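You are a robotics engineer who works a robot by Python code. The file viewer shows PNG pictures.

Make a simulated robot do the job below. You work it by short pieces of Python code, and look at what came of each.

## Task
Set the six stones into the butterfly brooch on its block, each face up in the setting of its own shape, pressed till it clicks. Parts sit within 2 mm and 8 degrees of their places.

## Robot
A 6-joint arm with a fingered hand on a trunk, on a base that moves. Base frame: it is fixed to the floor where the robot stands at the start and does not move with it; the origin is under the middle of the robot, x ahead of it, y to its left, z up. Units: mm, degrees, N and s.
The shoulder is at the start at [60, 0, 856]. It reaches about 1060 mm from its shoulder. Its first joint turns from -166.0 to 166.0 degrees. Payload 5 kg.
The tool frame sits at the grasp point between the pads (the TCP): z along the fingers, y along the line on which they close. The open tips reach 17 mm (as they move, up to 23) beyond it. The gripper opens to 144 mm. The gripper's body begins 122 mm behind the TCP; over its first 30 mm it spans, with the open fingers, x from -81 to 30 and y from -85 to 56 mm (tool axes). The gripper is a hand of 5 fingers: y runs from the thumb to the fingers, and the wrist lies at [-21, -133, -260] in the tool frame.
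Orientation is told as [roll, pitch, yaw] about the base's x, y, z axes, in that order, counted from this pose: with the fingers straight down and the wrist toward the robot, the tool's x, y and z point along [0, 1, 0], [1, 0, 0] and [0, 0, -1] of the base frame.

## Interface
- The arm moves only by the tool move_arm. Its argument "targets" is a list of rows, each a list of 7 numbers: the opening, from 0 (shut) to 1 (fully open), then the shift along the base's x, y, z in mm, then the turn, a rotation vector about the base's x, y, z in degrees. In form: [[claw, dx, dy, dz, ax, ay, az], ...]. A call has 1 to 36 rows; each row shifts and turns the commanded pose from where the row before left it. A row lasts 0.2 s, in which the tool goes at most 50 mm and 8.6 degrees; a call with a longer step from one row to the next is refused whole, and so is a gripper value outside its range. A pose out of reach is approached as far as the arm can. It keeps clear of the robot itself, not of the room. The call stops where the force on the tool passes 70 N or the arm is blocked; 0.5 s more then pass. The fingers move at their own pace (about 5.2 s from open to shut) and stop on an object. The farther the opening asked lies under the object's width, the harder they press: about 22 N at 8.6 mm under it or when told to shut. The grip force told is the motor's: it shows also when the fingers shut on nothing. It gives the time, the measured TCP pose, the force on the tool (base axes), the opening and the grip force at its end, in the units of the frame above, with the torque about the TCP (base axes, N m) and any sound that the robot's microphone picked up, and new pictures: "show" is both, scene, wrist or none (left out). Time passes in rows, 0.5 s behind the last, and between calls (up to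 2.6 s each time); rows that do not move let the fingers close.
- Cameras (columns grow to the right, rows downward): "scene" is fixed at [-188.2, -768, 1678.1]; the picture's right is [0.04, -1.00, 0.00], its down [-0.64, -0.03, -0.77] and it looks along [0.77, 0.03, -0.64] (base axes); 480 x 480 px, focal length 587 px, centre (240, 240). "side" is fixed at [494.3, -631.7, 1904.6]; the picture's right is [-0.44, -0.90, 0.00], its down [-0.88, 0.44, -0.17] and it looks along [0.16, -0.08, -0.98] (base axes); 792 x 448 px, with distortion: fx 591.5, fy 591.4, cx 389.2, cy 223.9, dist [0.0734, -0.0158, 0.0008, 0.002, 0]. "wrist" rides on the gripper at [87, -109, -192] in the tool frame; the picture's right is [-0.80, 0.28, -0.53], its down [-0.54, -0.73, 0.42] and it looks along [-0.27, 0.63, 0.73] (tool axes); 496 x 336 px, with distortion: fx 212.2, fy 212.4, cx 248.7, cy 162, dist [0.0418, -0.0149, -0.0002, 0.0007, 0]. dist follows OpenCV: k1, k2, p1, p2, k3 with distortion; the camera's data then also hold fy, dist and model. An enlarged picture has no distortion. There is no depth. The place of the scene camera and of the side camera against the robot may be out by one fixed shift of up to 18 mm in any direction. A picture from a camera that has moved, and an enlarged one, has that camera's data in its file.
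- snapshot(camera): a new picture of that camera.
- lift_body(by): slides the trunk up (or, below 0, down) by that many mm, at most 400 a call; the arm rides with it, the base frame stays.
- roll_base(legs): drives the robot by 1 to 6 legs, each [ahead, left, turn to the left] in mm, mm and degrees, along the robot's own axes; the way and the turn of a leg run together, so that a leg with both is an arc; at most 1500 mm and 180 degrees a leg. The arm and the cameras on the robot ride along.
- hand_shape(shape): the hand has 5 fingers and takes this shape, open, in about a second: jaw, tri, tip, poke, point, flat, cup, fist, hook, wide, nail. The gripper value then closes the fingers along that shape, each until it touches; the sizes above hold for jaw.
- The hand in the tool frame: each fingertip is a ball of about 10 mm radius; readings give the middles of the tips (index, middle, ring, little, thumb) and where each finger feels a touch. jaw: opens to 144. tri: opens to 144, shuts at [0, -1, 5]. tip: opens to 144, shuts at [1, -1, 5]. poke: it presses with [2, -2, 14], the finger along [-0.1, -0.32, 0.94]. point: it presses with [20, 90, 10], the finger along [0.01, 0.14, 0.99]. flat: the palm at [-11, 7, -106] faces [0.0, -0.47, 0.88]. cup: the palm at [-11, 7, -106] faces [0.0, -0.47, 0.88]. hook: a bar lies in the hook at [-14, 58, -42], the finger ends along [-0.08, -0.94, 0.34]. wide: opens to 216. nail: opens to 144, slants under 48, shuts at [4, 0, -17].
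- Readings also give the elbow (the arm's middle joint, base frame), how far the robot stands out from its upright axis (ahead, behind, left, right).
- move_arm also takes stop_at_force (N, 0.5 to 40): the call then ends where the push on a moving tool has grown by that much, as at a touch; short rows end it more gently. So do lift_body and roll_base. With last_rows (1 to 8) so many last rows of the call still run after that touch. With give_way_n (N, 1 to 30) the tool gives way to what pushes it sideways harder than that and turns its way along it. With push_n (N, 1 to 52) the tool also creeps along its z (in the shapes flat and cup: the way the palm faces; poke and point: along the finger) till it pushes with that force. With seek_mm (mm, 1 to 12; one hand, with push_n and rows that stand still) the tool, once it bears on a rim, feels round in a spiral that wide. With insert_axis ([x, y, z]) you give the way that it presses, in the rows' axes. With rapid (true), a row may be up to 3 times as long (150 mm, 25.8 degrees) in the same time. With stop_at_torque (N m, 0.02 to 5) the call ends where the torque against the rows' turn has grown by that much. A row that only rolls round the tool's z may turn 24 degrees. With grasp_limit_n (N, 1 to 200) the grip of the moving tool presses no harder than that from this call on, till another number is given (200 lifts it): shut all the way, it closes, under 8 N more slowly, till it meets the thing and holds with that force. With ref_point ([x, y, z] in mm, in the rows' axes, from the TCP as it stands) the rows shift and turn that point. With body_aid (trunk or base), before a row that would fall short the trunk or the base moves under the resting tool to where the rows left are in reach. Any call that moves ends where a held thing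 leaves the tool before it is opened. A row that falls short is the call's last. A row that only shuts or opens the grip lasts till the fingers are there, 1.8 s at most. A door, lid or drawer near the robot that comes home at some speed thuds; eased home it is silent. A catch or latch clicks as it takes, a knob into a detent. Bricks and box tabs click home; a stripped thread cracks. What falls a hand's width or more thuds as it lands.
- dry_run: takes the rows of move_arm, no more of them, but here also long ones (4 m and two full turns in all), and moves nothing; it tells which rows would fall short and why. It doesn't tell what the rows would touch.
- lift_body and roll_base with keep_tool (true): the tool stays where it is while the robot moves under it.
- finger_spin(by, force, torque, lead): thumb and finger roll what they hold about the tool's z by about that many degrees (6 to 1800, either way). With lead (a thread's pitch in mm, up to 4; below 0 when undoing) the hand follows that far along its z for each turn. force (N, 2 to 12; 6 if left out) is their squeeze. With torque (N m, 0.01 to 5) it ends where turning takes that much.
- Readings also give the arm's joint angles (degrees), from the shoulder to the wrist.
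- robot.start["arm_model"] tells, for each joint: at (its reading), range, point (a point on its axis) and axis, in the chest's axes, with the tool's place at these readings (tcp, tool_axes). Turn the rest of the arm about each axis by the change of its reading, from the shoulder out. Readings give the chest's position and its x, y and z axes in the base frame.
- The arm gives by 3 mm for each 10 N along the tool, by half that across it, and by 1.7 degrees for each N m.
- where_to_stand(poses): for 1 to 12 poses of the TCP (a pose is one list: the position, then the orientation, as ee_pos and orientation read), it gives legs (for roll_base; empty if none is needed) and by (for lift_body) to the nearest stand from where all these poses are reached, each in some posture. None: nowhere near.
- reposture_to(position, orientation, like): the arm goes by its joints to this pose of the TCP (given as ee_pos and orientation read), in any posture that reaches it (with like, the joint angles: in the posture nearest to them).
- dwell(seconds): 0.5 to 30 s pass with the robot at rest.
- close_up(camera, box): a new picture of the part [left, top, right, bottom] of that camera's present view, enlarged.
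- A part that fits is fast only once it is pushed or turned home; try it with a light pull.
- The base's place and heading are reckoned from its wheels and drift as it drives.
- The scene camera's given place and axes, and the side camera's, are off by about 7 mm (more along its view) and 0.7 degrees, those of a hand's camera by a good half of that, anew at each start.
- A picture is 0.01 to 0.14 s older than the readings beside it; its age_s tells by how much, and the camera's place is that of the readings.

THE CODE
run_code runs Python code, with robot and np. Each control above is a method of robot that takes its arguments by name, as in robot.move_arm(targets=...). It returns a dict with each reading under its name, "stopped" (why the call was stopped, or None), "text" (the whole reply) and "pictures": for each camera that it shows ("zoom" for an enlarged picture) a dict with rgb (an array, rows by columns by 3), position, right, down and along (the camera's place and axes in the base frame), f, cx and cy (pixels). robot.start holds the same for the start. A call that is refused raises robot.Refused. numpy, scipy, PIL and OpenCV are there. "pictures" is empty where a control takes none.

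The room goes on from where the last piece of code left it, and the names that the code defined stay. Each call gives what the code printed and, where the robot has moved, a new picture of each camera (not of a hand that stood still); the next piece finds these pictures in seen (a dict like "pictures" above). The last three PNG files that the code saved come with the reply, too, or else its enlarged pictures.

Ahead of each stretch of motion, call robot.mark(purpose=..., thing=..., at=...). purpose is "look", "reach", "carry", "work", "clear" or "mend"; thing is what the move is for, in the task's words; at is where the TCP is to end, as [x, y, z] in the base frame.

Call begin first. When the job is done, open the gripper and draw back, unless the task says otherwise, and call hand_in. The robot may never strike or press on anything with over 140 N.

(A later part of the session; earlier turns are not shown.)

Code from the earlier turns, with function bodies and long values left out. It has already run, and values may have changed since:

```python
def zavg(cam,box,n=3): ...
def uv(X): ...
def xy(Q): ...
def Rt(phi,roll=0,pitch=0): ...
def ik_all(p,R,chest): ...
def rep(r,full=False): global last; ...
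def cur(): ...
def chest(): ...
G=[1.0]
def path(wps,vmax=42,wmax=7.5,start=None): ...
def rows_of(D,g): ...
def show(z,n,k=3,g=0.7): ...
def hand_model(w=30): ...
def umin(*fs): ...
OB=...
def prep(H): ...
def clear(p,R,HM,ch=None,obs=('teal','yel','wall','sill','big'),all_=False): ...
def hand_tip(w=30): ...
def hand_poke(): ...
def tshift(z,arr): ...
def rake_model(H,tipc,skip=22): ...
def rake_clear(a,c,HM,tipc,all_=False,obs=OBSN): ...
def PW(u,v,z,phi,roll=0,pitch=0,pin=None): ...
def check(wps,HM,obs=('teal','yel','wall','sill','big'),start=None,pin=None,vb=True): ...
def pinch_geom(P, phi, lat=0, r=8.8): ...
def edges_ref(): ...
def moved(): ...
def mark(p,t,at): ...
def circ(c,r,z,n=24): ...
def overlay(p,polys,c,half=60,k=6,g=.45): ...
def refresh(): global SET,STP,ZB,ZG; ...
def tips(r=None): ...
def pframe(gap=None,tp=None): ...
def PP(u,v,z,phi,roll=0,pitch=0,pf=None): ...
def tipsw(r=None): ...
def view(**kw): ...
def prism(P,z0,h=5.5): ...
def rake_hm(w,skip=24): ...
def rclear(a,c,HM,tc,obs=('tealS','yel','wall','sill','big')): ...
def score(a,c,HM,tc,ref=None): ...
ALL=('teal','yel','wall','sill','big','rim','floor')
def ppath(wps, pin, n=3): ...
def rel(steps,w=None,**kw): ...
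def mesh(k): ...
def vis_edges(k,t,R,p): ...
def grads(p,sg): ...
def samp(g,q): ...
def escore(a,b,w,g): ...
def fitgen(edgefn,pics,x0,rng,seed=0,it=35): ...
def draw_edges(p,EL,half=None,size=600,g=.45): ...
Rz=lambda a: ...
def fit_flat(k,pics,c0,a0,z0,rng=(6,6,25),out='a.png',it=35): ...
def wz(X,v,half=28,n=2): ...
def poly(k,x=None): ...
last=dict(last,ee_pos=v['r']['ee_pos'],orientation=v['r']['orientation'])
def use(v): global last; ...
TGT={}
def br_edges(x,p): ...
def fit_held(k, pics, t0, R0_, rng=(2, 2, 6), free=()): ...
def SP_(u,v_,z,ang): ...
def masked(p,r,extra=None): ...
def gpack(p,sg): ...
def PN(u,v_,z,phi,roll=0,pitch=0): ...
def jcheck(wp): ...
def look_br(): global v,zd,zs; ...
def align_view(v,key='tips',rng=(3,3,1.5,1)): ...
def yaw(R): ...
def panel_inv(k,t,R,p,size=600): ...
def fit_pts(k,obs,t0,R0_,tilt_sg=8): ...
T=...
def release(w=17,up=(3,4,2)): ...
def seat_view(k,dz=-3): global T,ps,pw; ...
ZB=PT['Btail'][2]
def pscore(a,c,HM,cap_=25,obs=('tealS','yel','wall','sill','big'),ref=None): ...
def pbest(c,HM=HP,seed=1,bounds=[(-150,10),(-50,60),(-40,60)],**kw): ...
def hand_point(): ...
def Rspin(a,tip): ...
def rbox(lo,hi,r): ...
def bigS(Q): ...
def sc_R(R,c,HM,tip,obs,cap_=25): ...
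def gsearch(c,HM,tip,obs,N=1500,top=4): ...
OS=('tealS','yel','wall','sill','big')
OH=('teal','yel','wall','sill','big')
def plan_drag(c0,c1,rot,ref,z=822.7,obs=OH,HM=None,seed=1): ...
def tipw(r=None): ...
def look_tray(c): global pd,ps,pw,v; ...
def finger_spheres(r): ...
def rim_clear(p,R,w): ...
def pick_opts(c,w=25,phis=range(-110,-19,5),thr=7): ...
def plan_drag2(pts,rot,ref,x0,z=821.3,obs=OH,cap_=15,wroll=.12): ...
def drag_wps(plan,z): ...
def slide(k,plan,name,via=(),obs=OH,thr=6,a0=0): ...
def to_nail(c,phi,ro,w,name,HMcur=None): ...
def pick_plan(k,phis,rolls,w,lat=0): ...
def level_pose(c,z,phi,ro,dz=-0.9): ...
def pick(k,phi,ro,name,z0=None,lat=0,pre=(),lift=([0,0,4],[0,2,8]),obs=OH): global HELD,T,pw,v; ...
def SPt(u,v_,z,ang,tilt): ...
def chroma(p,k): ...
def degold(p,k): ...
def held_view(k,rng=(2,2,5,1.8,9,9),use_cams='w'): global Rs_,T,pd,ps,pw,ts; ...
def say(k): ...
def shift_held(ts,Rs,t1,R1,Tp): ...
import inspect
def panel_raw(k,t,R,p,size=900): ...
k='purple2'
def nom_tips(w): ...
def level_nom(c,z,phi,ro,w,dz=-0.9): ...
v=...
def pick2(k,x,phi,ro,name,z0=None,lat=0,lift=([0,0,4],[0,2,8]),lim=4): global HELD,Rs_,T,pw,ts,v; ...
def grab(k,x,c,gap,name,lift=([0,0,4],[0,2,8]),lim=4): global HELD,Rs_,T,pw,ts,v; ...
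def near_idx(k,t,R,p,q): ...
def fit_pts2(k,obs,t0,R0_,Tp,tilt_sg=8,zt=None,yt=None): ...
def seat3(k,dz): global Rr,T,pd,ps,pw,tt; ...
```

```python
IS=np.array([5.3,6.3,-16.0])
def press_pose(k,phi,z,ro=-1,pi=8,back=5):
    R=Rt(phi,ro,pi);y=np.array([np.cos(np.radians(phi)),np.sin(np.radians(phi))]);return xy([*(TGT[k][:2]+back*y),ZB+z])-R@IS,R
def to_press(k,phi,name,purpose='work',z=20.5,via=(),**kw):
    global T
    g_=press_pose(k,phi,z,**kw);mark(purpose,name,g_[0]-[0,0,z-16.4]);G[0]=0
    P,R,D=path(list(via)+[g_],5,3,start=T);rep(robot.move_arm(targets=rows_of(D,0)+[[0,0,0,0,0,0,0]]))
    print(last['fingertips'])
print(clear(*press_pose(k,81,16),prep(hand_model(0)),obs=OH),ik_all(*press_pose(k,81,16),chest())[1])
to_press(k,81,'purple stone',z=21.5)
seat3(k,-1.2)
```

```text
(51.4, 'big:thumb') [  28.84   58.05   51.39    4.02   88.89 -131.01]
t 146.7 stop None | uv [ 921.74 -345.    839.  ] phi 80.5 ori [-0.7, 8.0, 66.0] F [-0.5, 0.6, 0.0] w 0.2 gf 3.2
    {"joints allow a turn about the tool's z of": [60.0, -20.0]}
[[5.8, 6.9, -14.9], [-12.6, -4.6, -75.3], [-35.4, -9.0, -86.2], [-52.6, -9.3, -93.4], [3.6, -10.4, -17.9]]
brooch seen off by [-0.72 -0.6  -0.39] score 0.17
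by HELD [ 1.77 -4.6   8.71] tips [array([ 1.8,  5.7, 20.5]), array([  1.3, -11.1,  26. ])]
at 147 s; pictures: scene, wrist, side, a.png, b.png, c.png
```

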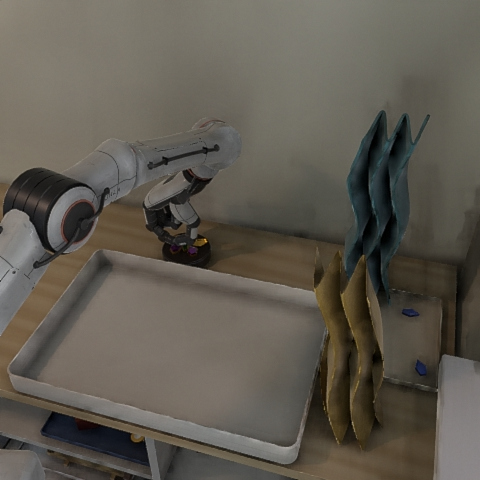

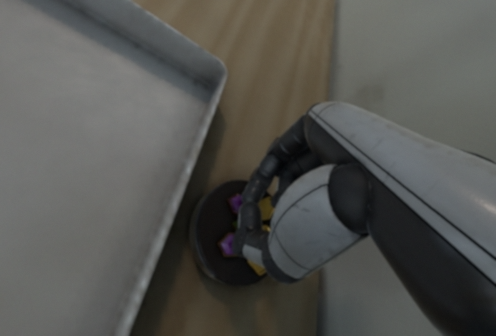

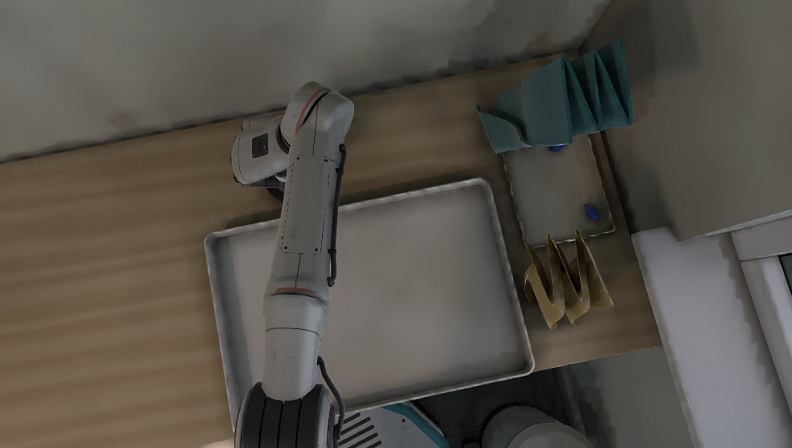

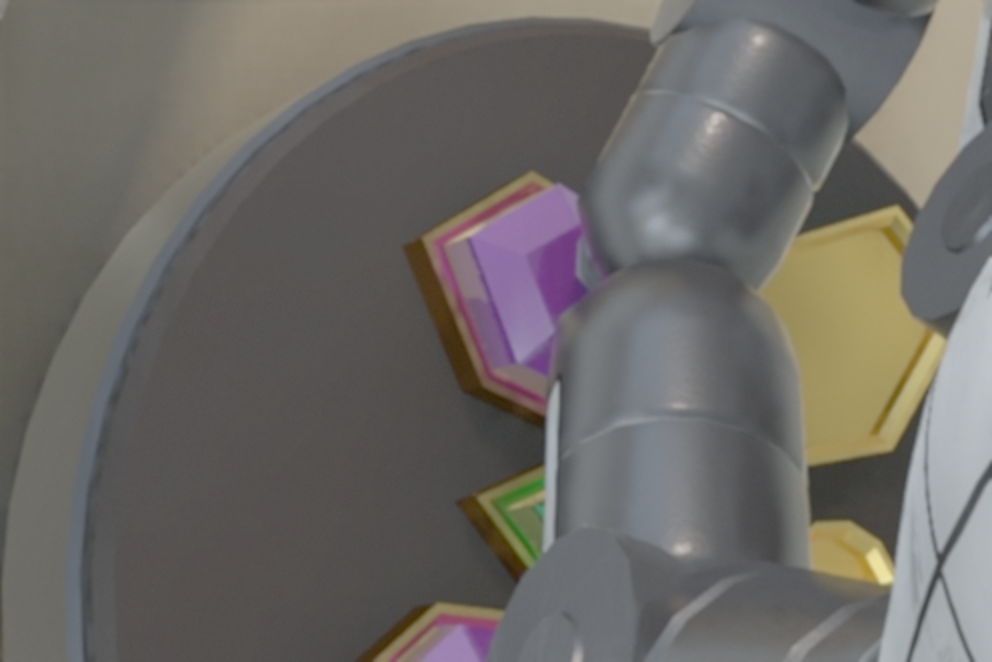

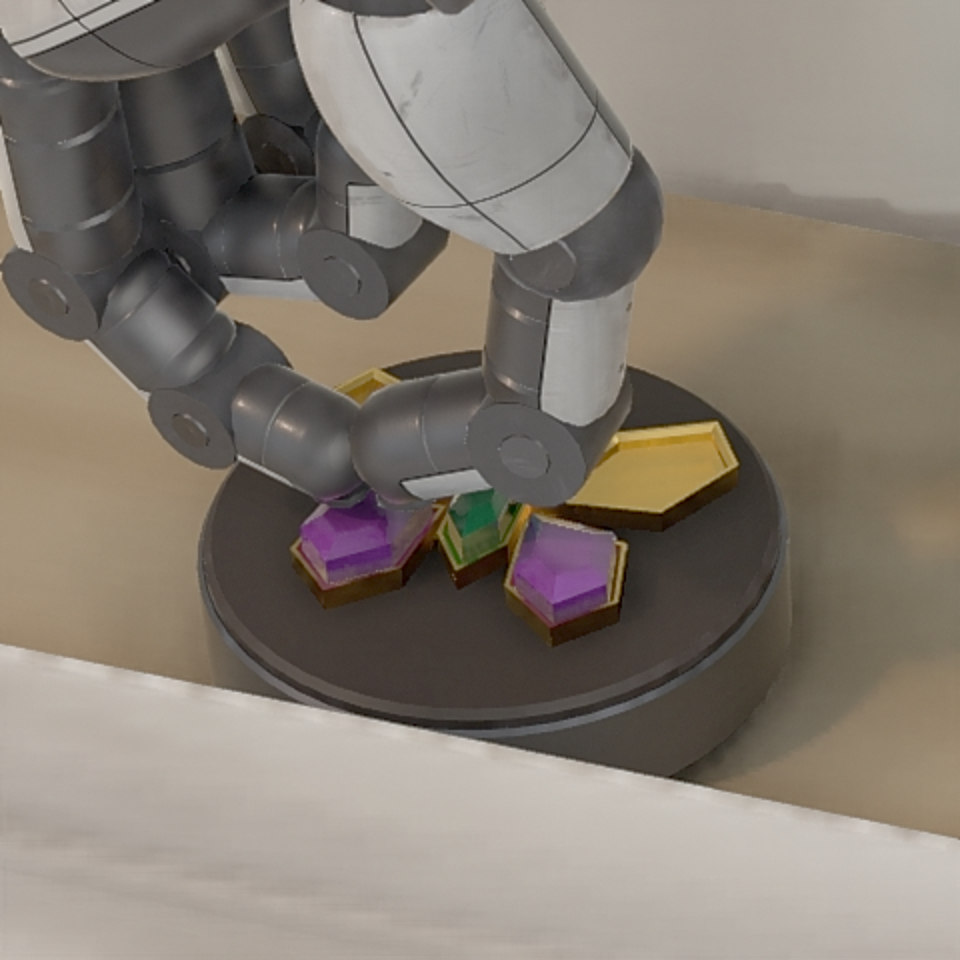

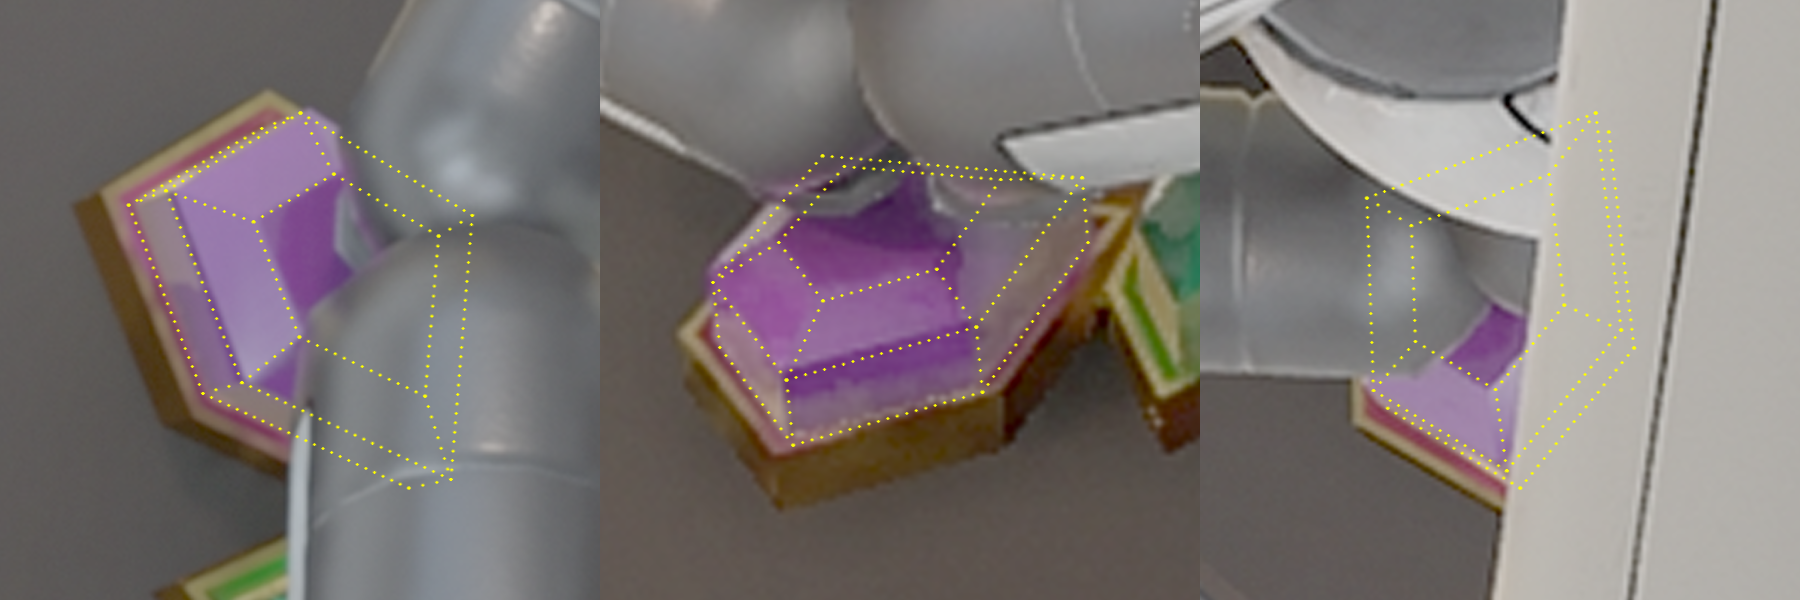

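```python
def press(k,phi,back=3.5,f=15,n=10):
    y=np.array([np.cos(np.radians(phi)),np.sin(np.radians(phi))]);t=tipsw(v['ra'])[0];d=TGT[k][:2]+back*y-t[:2];print('corr',d)
    rel([[d[0],d[1],-.5]]+[[0,0,-1.5]]*n,stop_at_force=f);seat3(k,-2.4)
press(k,81)
```

```text
corr [-1.26 -2.26]
t 149.4 stop None | uv [ 920.56 -346.03  830.7 ] phi 80.3 ori [-1.0, 8.0, 65.8] F [1.4, 0.3, 13.8] w 1.0 gf 2.9
    {'touch': [[9.3, 6.1, -11.7], None, None, None, None], "joints allow a turn about the tool's z of": [60.0, -20.0], 'heard': 'snap'}
brooch seen off by [-1.21 -0.35 -0.38] score 0.12
by HELD [ 1.07 -5.25  0.3 ] tips [array([-0.4,  3.9, 16. ]), array([  0. , -14.5,  18.9])]
at 149 s; pictures: scene, wrist, side, a.png, b.png, c.png
```

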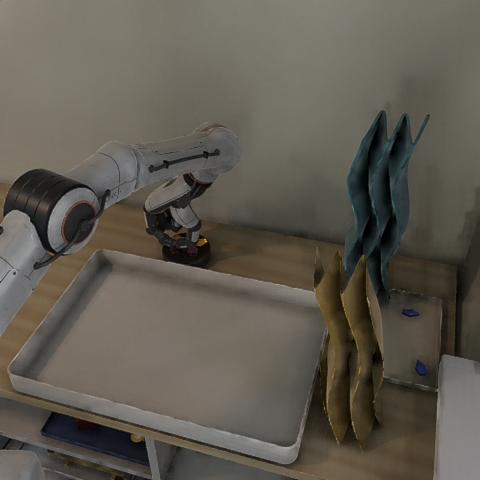

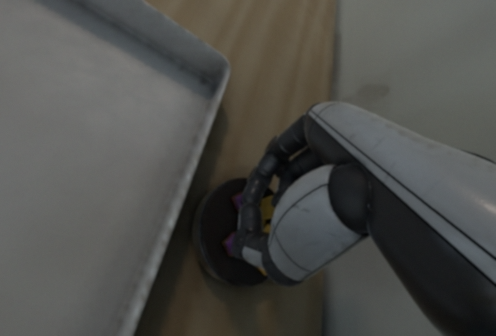

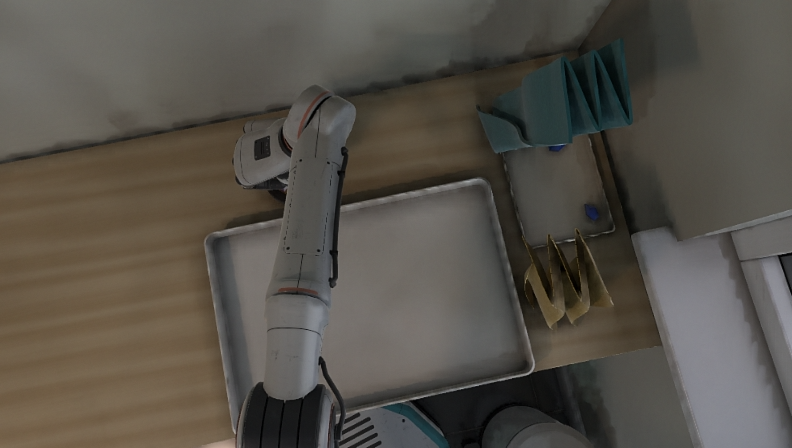

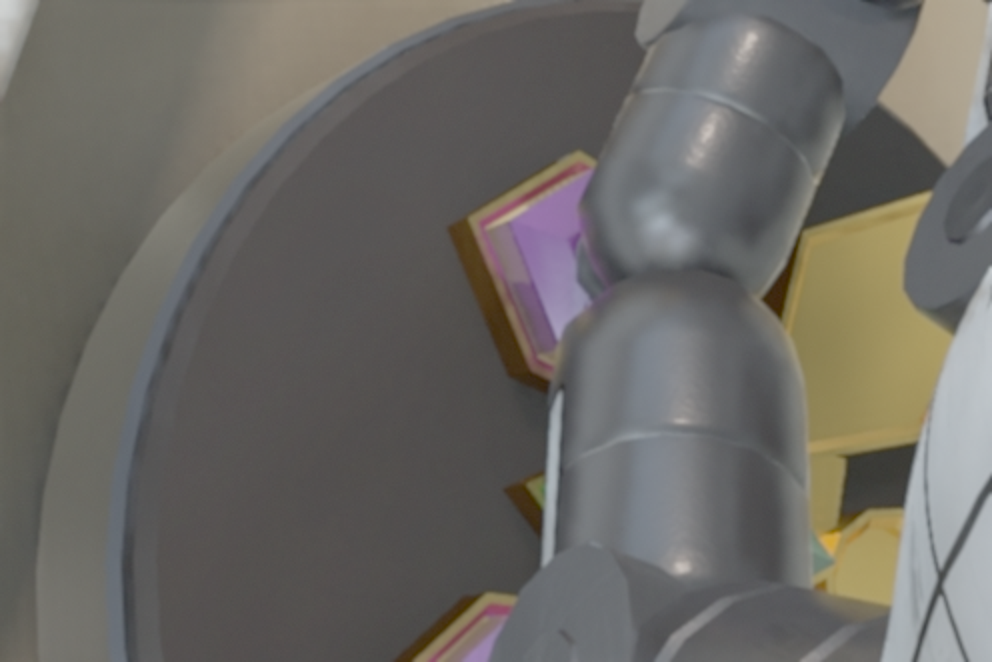

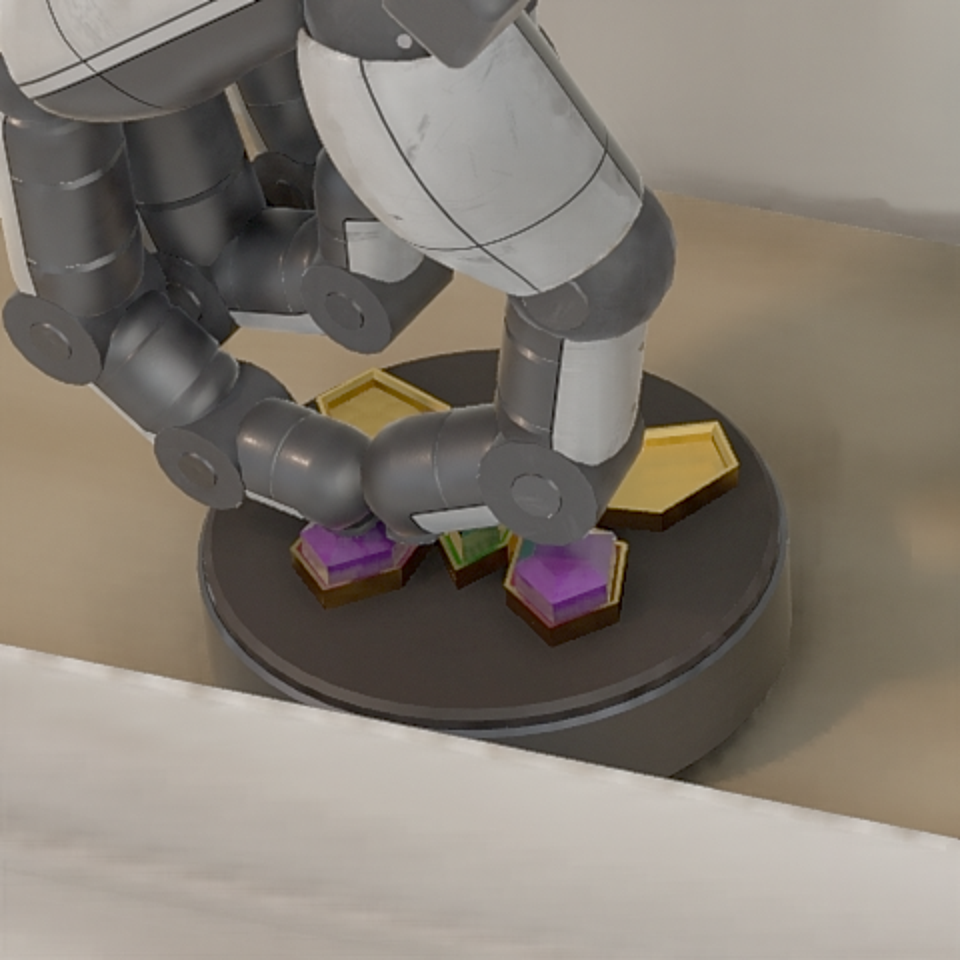

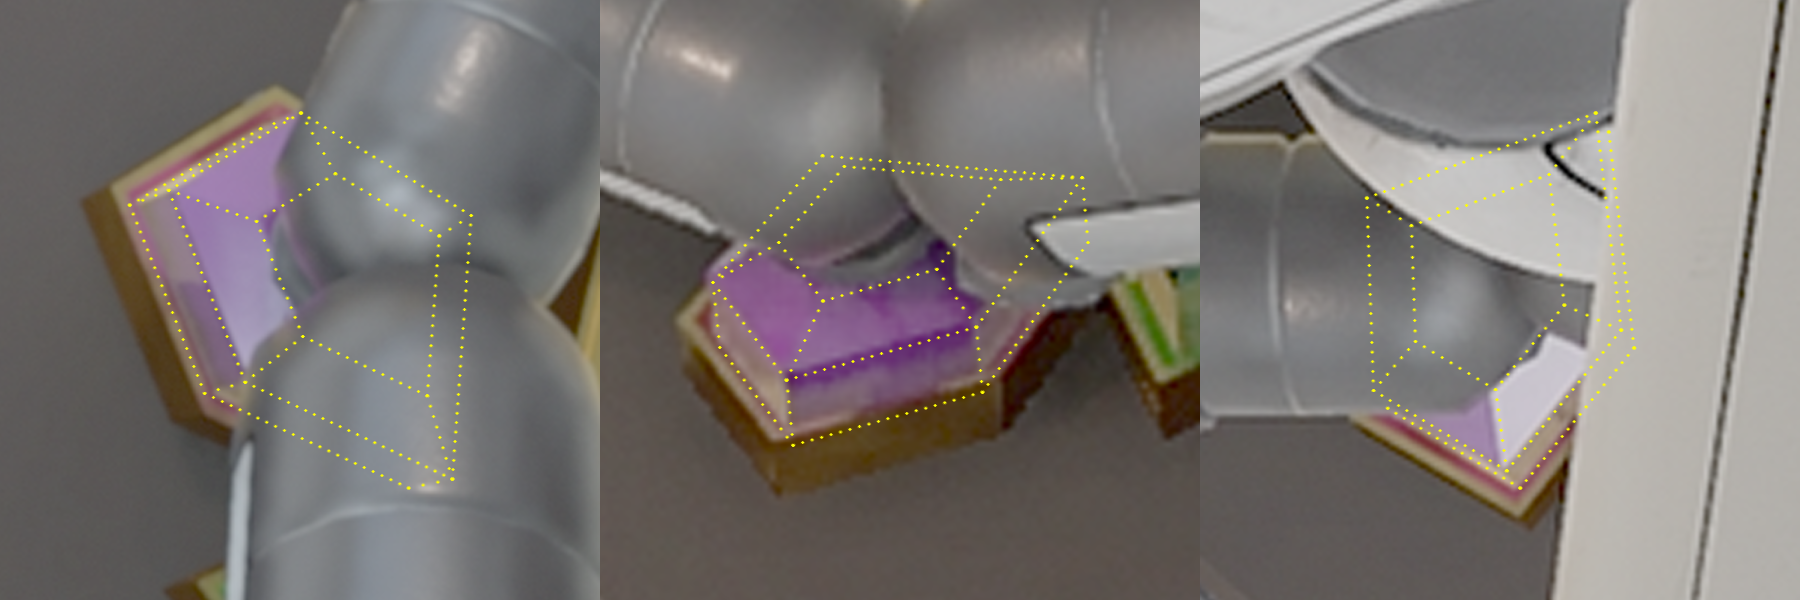

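```python
g_=press_pose('green',80,21.5,pi=11,back=4)
mark('mend','green stone',g_[0]-[0,0,5])
rel([[0,0,5],[0,0,5],[1,-1.5,2.5]])
T=cur();P,R,D=path([g_],7,3,start=T);rep(robot.move_arm(targets=rows_of(D,0)))
seat3('green',-1.2)
```

```text
t 150.5 stop None | uv [ 919.97 -348.15  835.1 ] phi 80.1 ori [-1.0, 8.2, 65.6] F [0.8, -0.2, -0.6] w 0.1 gf 3.0
    {"joints allow a turn about the tool's z of": [60.0, -20.0]}
t 151.9 stop None | uv [ 934.56 -367.41  838.7 ] phi 80.2 ori [-0.9, 10.7, 65.7] F [-0.7, 0.1, 0.6] w 0.1 gf 2.8
    {"joints allow a turn about the tool's z of": [60.0, -10.0]}
brooch seen off by [-1.15 -1.34 -0.16] score 0.28
by HELD [ 0.99 -6.45  8.84] tips [array([ 0.4,  5. , 21.3]), array([  0.9, -12.6,  27.8])]
at 152 s; pictures: scene, wrist, side, a.png, b.png, c.png
```

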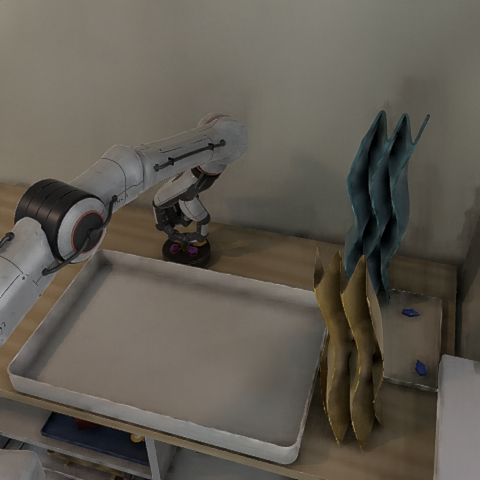

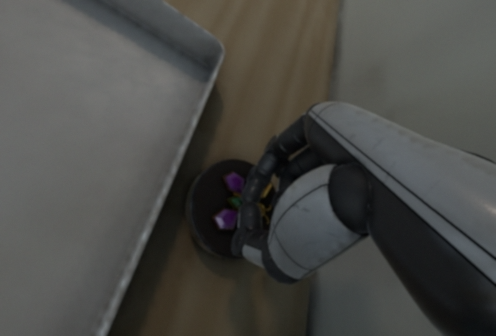

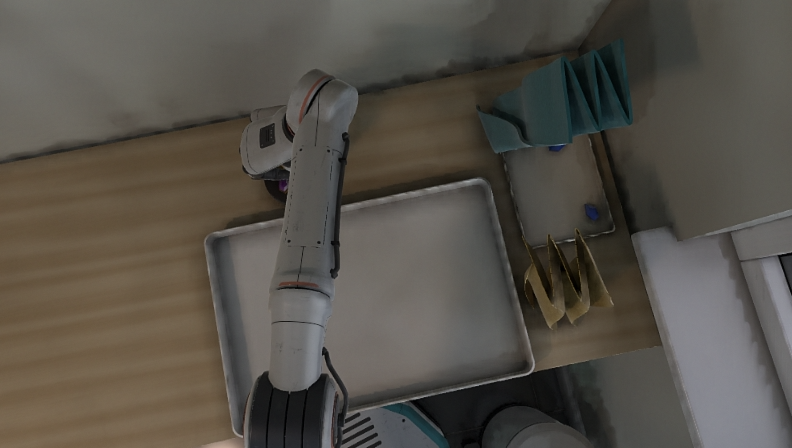

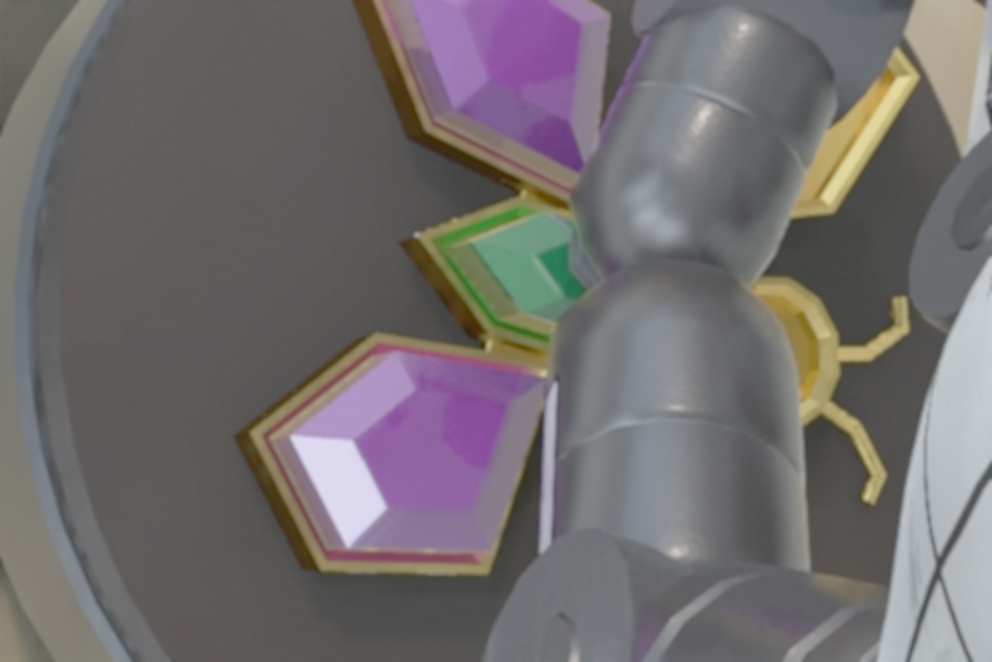

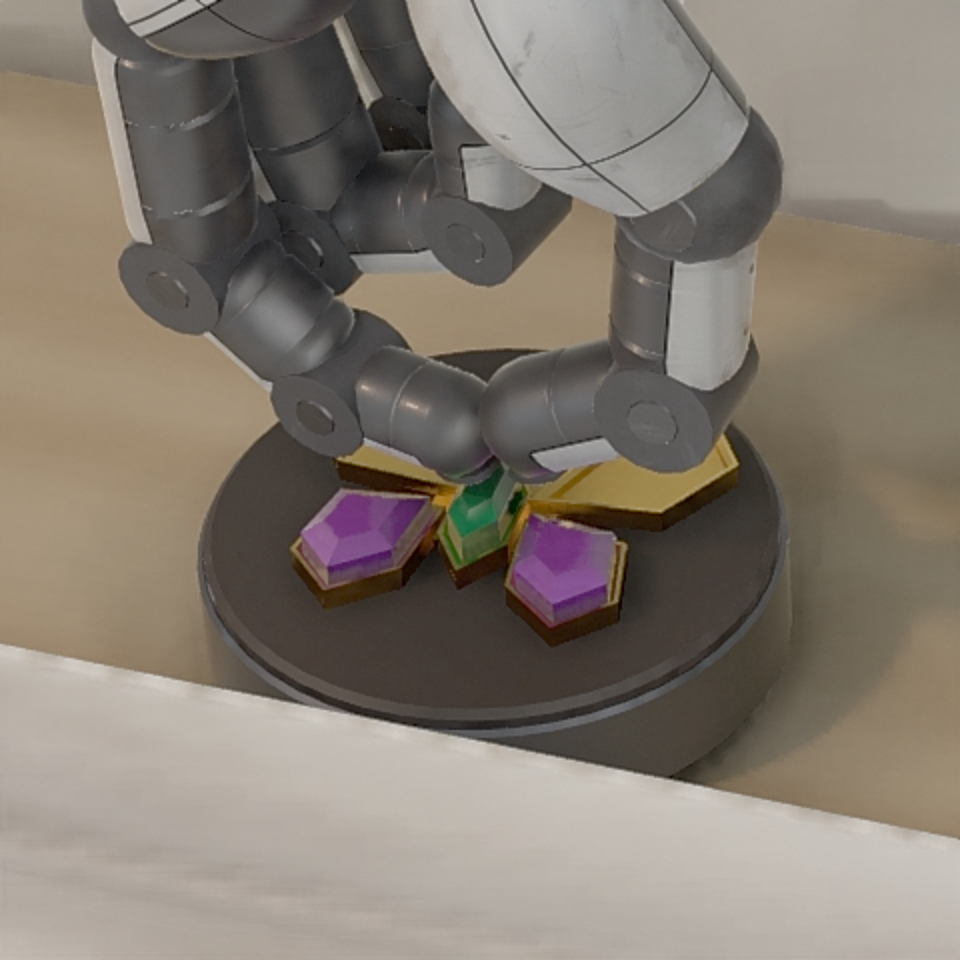

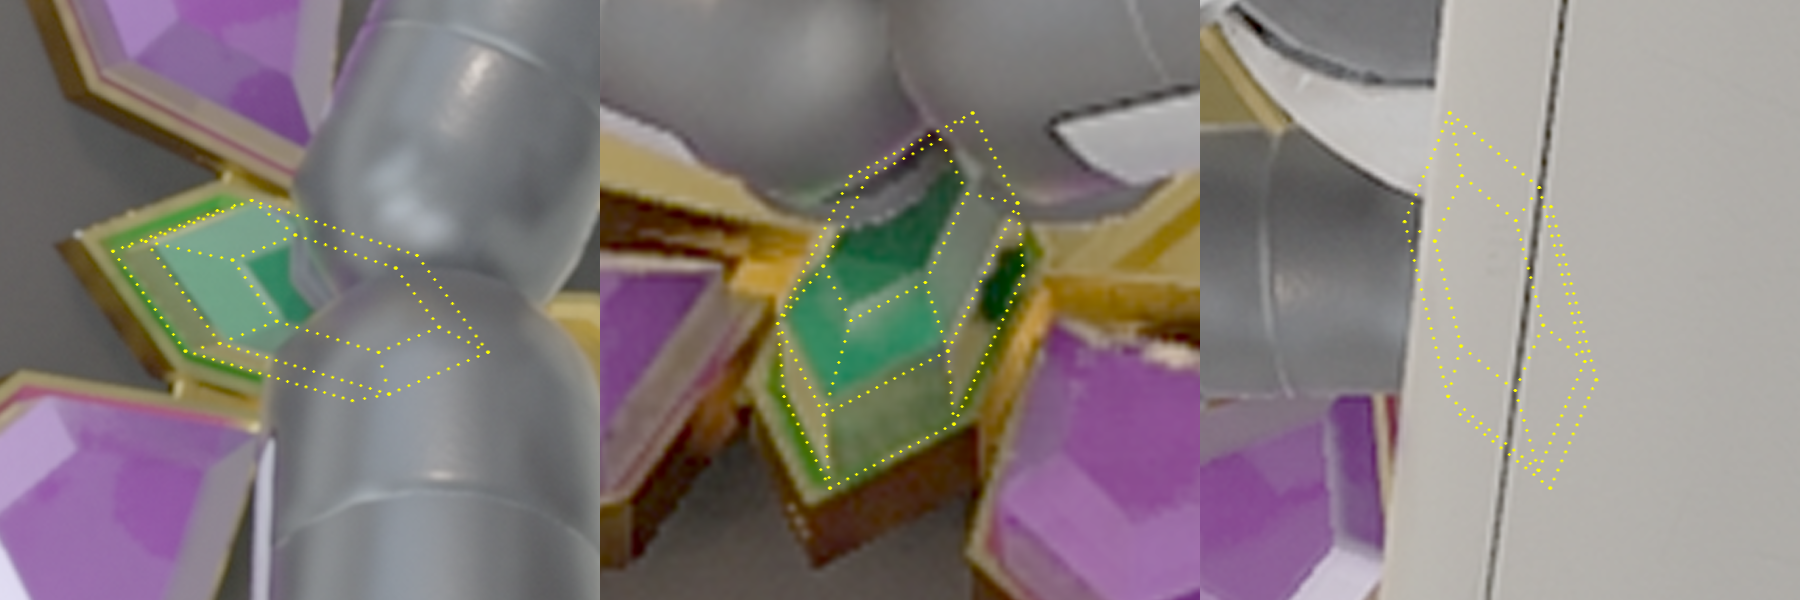

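```python
press('green',80,back=4,f=14)
```

```text
corr [ 0.27 -1.02]
t 154.9 stop stopped in row 11: the force on the tool changed by as much as was asked; the commanded pose now lies on the row's line, as far along as the tool got | uv [ 935.52 -366.75  831.5 ] phi 80.2 ori [-1.0, 10.7, 65.7] F [-1.5, 0.1, 3.8] w 0.1 gf 2.5
    {'touch': [[6.9, 3.6, -11.3], None, None, None, None], "joints allow a turn about the tool's z of": [60.0, -10.0], 'heard': 'snap', 'stopped in row 11': "the force on the tool changed by as much as was asked; the commanded pose now lies on the row's line, as far along as the tool got"}
brooch seen off by [-0.5  -1.26 -0.35] score 0.27
by HELD [ 2.26 -6.77  2.24] tips [array([ 1.8,  3.8, 16.6]), array([  1.3, -14.4,  19.2])]
at 155 s; pictures: scene, wrist, side, a.png, b.png, c.png
```

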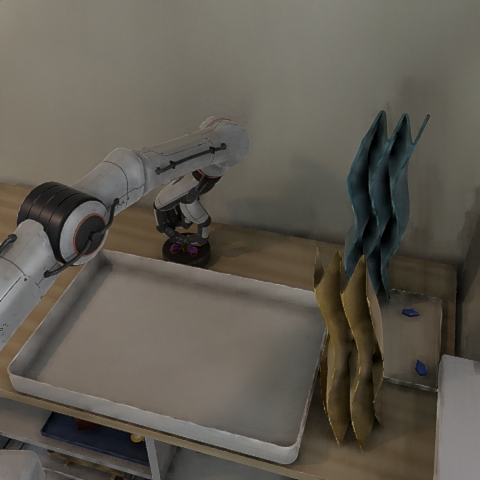

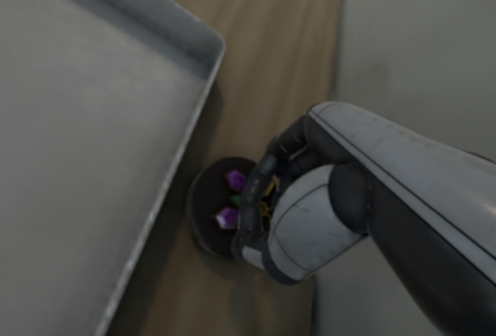

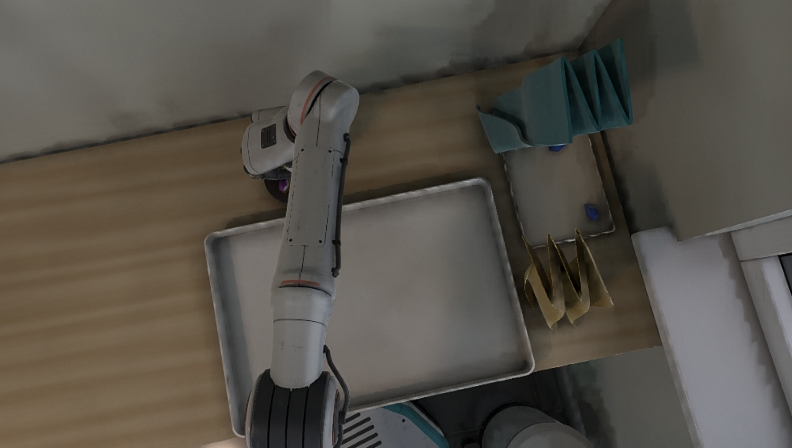

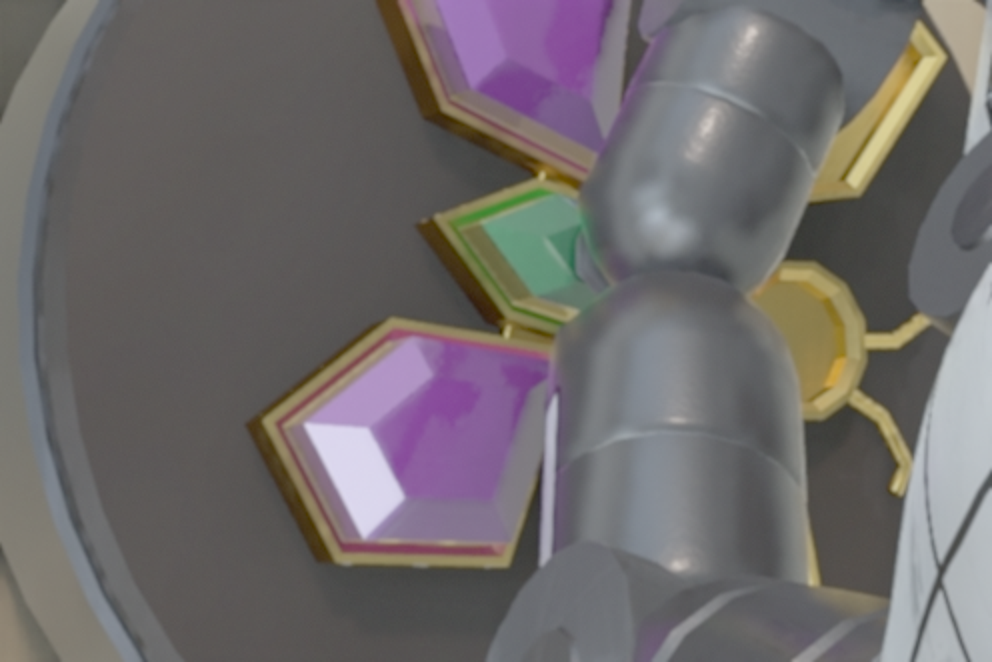

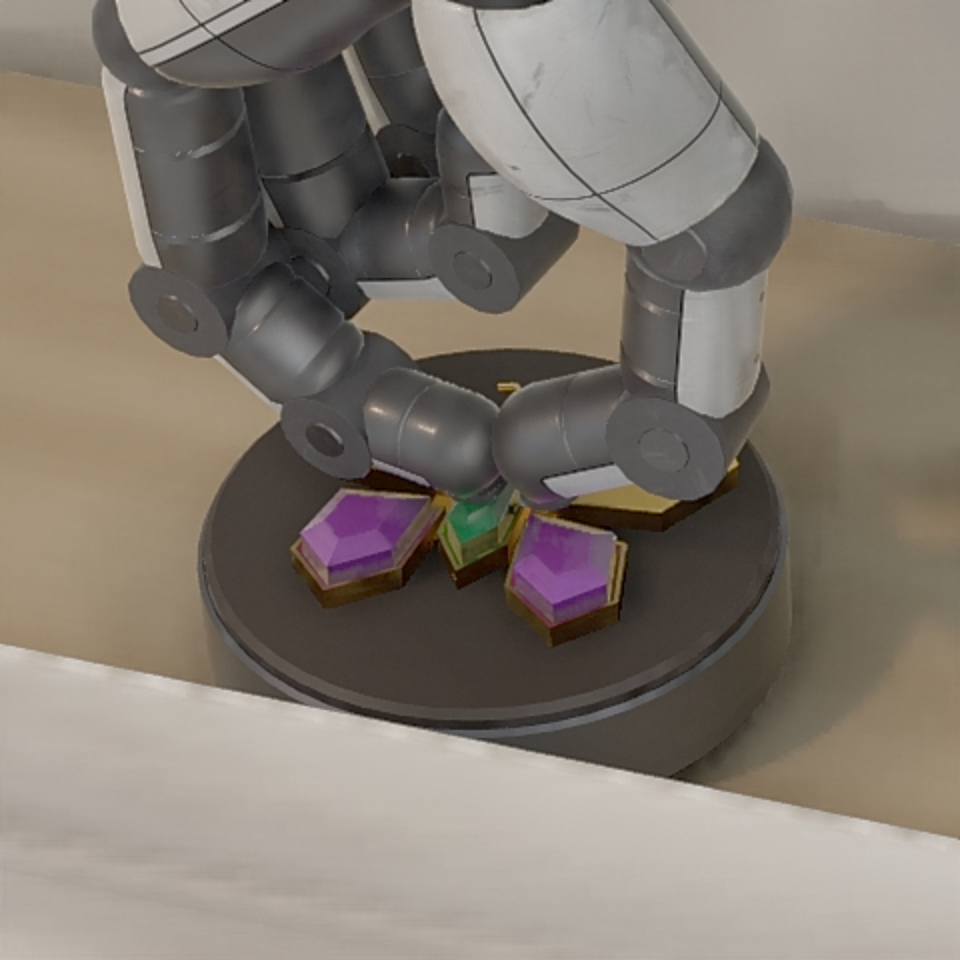

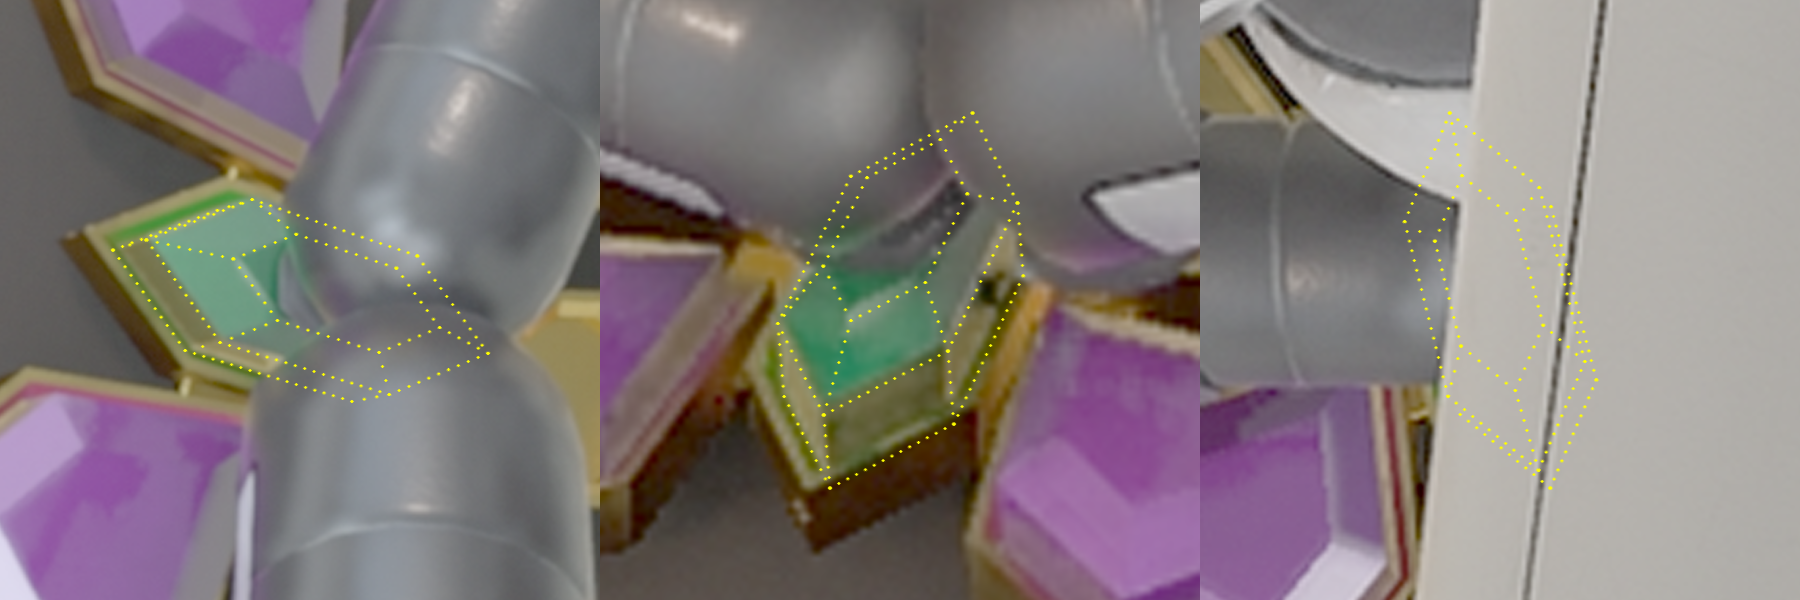

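```python
pics=[(n,o['rgb'].shape,uv(np.array(o['position'])).round()) for n,o in list(globals().items()) if isinstance(o,dict) and 'rgb' in o]
print(pics)
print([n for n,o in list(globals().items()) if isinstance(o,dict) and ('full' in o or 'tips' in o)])
print(OB.keys(),OH,ALL,OS)
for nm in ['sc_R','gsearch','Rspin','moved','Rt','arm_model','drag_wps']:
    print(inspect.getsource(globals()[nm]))
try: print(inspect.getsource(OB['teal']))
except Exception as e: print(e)
```

```text
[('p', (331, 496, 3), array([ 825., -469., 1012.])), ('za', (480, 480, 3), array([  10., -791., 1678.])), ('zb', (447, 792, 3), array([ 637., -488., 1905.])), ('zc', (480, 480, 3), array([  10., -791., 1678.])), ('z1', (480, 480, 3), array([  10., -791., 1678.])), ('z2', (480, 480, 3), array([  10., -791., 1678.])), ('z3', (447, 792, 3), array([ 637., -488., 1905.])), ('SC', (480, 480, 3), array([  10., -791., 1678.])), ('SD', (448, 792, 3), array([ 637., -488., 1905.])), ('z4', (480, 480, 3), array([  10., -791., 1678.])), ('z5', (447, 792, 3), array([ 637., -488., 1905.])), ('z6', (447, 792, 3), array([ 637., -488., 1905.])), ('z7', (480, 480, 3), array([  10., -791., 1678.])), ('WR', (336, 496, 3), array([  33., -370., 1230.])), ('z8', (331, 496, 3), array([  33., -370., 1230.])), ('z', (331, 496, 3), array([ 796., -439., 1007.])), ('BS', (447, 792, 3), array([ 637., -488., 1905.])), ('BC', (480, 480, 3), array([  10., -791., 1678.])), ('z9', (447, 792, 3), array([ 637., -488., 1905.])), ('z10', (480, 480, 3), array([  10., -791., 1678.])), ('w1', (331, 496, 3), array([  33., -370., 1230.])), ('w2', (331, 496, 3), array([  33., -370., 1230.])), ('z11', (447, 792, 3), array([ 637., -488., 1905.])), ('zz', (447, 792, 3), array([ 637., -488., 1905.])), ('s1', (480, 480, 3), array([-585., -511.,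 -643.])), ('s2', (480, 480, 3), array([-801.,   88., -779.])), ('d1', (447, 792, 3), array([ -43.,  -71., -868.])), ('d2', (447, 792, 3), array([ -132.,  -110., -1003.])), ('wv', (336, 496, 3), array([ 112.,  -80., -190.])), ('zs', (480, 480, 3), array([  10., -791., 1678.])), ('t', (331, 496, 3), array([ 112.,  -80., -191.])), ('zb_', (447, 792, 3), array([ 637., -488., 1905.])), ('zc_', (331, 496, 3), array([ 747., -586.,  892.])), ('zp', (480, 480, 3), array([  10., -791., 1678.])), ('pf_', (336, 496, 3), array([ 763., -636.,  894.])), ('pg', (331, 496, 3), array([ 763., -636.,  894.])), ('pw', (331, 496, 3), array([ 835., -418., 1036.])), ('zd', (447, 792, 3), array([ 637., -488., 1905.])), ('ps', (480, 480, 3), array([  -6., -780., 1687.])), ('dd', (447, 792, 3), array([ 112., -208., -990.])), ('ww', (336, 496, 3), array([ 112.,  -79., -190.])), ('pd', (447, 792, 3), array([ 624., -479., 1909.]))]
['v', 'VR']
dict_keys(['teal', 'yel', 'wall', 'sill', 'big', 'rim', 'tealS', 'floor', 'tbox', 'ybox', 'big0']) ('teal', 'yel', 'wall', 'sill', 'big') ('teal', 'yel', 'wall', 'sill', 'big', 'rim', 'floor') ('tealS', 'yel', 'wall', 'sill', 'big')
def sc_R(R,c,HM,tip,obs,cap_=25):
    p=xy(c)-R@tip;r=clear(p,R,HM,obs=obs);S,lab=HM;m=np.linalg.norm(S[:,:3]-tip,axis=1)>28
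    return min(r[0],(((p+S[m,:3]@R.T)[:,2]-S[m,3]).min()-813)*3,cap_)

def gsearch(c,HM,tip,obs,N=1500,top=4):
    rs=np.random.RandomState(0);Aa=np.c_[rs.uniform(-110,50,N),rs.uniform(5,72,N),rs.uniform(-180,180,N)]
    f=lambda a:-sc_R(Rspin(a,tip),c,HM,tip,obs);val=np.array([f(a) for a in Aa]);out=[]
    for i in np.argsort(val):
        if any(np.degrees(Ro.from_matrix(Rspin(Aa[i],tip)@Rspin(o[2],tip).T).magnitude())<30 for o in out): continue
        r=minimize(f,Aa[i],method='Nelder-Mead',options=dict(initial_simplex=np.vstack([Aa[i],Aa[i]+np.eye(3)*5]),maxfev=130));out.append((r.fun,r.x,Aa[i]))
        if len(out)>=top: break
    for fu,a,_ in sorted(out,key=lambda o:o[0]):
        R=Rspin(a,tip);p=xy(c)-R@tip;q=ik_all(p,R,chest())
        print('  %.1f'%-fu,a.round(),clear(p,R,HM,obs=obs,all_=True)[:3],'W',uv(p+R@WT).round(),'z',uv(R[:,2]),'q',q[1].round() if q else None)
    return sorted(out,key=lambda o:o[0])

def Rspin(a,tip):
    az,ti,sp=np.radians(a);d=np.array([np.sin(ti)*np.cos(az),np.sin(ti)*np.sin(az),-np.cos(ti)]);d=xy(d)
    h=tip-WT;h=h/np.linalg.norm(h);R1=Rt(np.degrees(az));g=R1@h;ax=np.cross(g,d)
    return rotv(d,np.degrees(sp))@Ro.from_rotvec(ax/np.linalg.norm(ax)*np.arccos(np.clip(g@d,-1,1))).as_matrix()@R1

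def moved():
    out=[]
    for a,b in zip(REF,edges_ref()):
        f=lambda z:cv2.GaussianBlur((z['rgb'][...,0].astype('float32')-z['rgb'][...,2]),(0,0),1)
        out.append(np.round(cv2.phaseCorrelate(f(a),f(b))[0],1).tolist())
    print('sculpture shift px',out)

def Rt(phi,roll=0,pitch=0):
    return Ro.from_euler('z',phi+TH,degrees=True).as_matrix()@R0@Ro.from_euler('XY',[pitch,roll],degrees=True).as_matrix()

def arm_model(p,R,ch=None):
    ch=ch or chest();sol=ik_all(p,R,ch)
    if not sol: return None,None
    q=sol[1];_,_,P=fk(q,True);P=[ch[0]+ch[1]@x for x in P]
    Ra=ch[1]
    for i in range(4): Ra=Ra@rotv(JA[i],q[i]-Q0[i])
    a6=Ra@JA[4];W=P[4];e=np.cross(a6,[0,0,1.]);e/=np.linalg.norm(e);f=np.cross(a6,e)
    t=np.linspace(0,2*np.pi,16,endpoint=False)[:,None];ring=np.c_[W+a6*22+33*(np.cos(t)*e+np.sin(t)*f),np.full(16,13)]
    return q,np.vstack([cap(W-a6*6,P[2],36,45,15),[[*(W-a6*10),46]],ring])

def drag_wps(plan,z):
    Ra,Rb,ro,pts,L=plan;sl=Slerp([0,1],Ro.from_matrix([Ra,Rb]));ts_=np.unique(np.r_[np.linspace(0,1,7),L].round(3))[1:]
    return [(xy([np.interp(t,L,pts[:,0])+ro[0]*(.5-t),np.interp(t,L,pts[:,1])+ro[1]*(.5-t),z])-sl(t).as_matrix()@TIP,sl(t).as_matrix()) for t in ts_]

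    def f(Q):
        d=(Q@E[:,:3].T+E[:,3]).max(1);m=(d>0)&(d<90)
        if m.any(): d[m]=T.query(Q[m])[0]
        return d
at 155 s; pictures: none, as the robot has not moved
```

```python
z1=zavg('scene',[300,90,480,400],2);show(z1,'a.png',2,.5)
z2=zavg('side',[460,25,660,260],2);show(z2,'b.png',2,.5)
z3=zavg('scene',[340,250,440,350],3);show(z3,'c.png',2,.45)
```

```text
at 155 s; pictures: a.png, b.png, c.png
```

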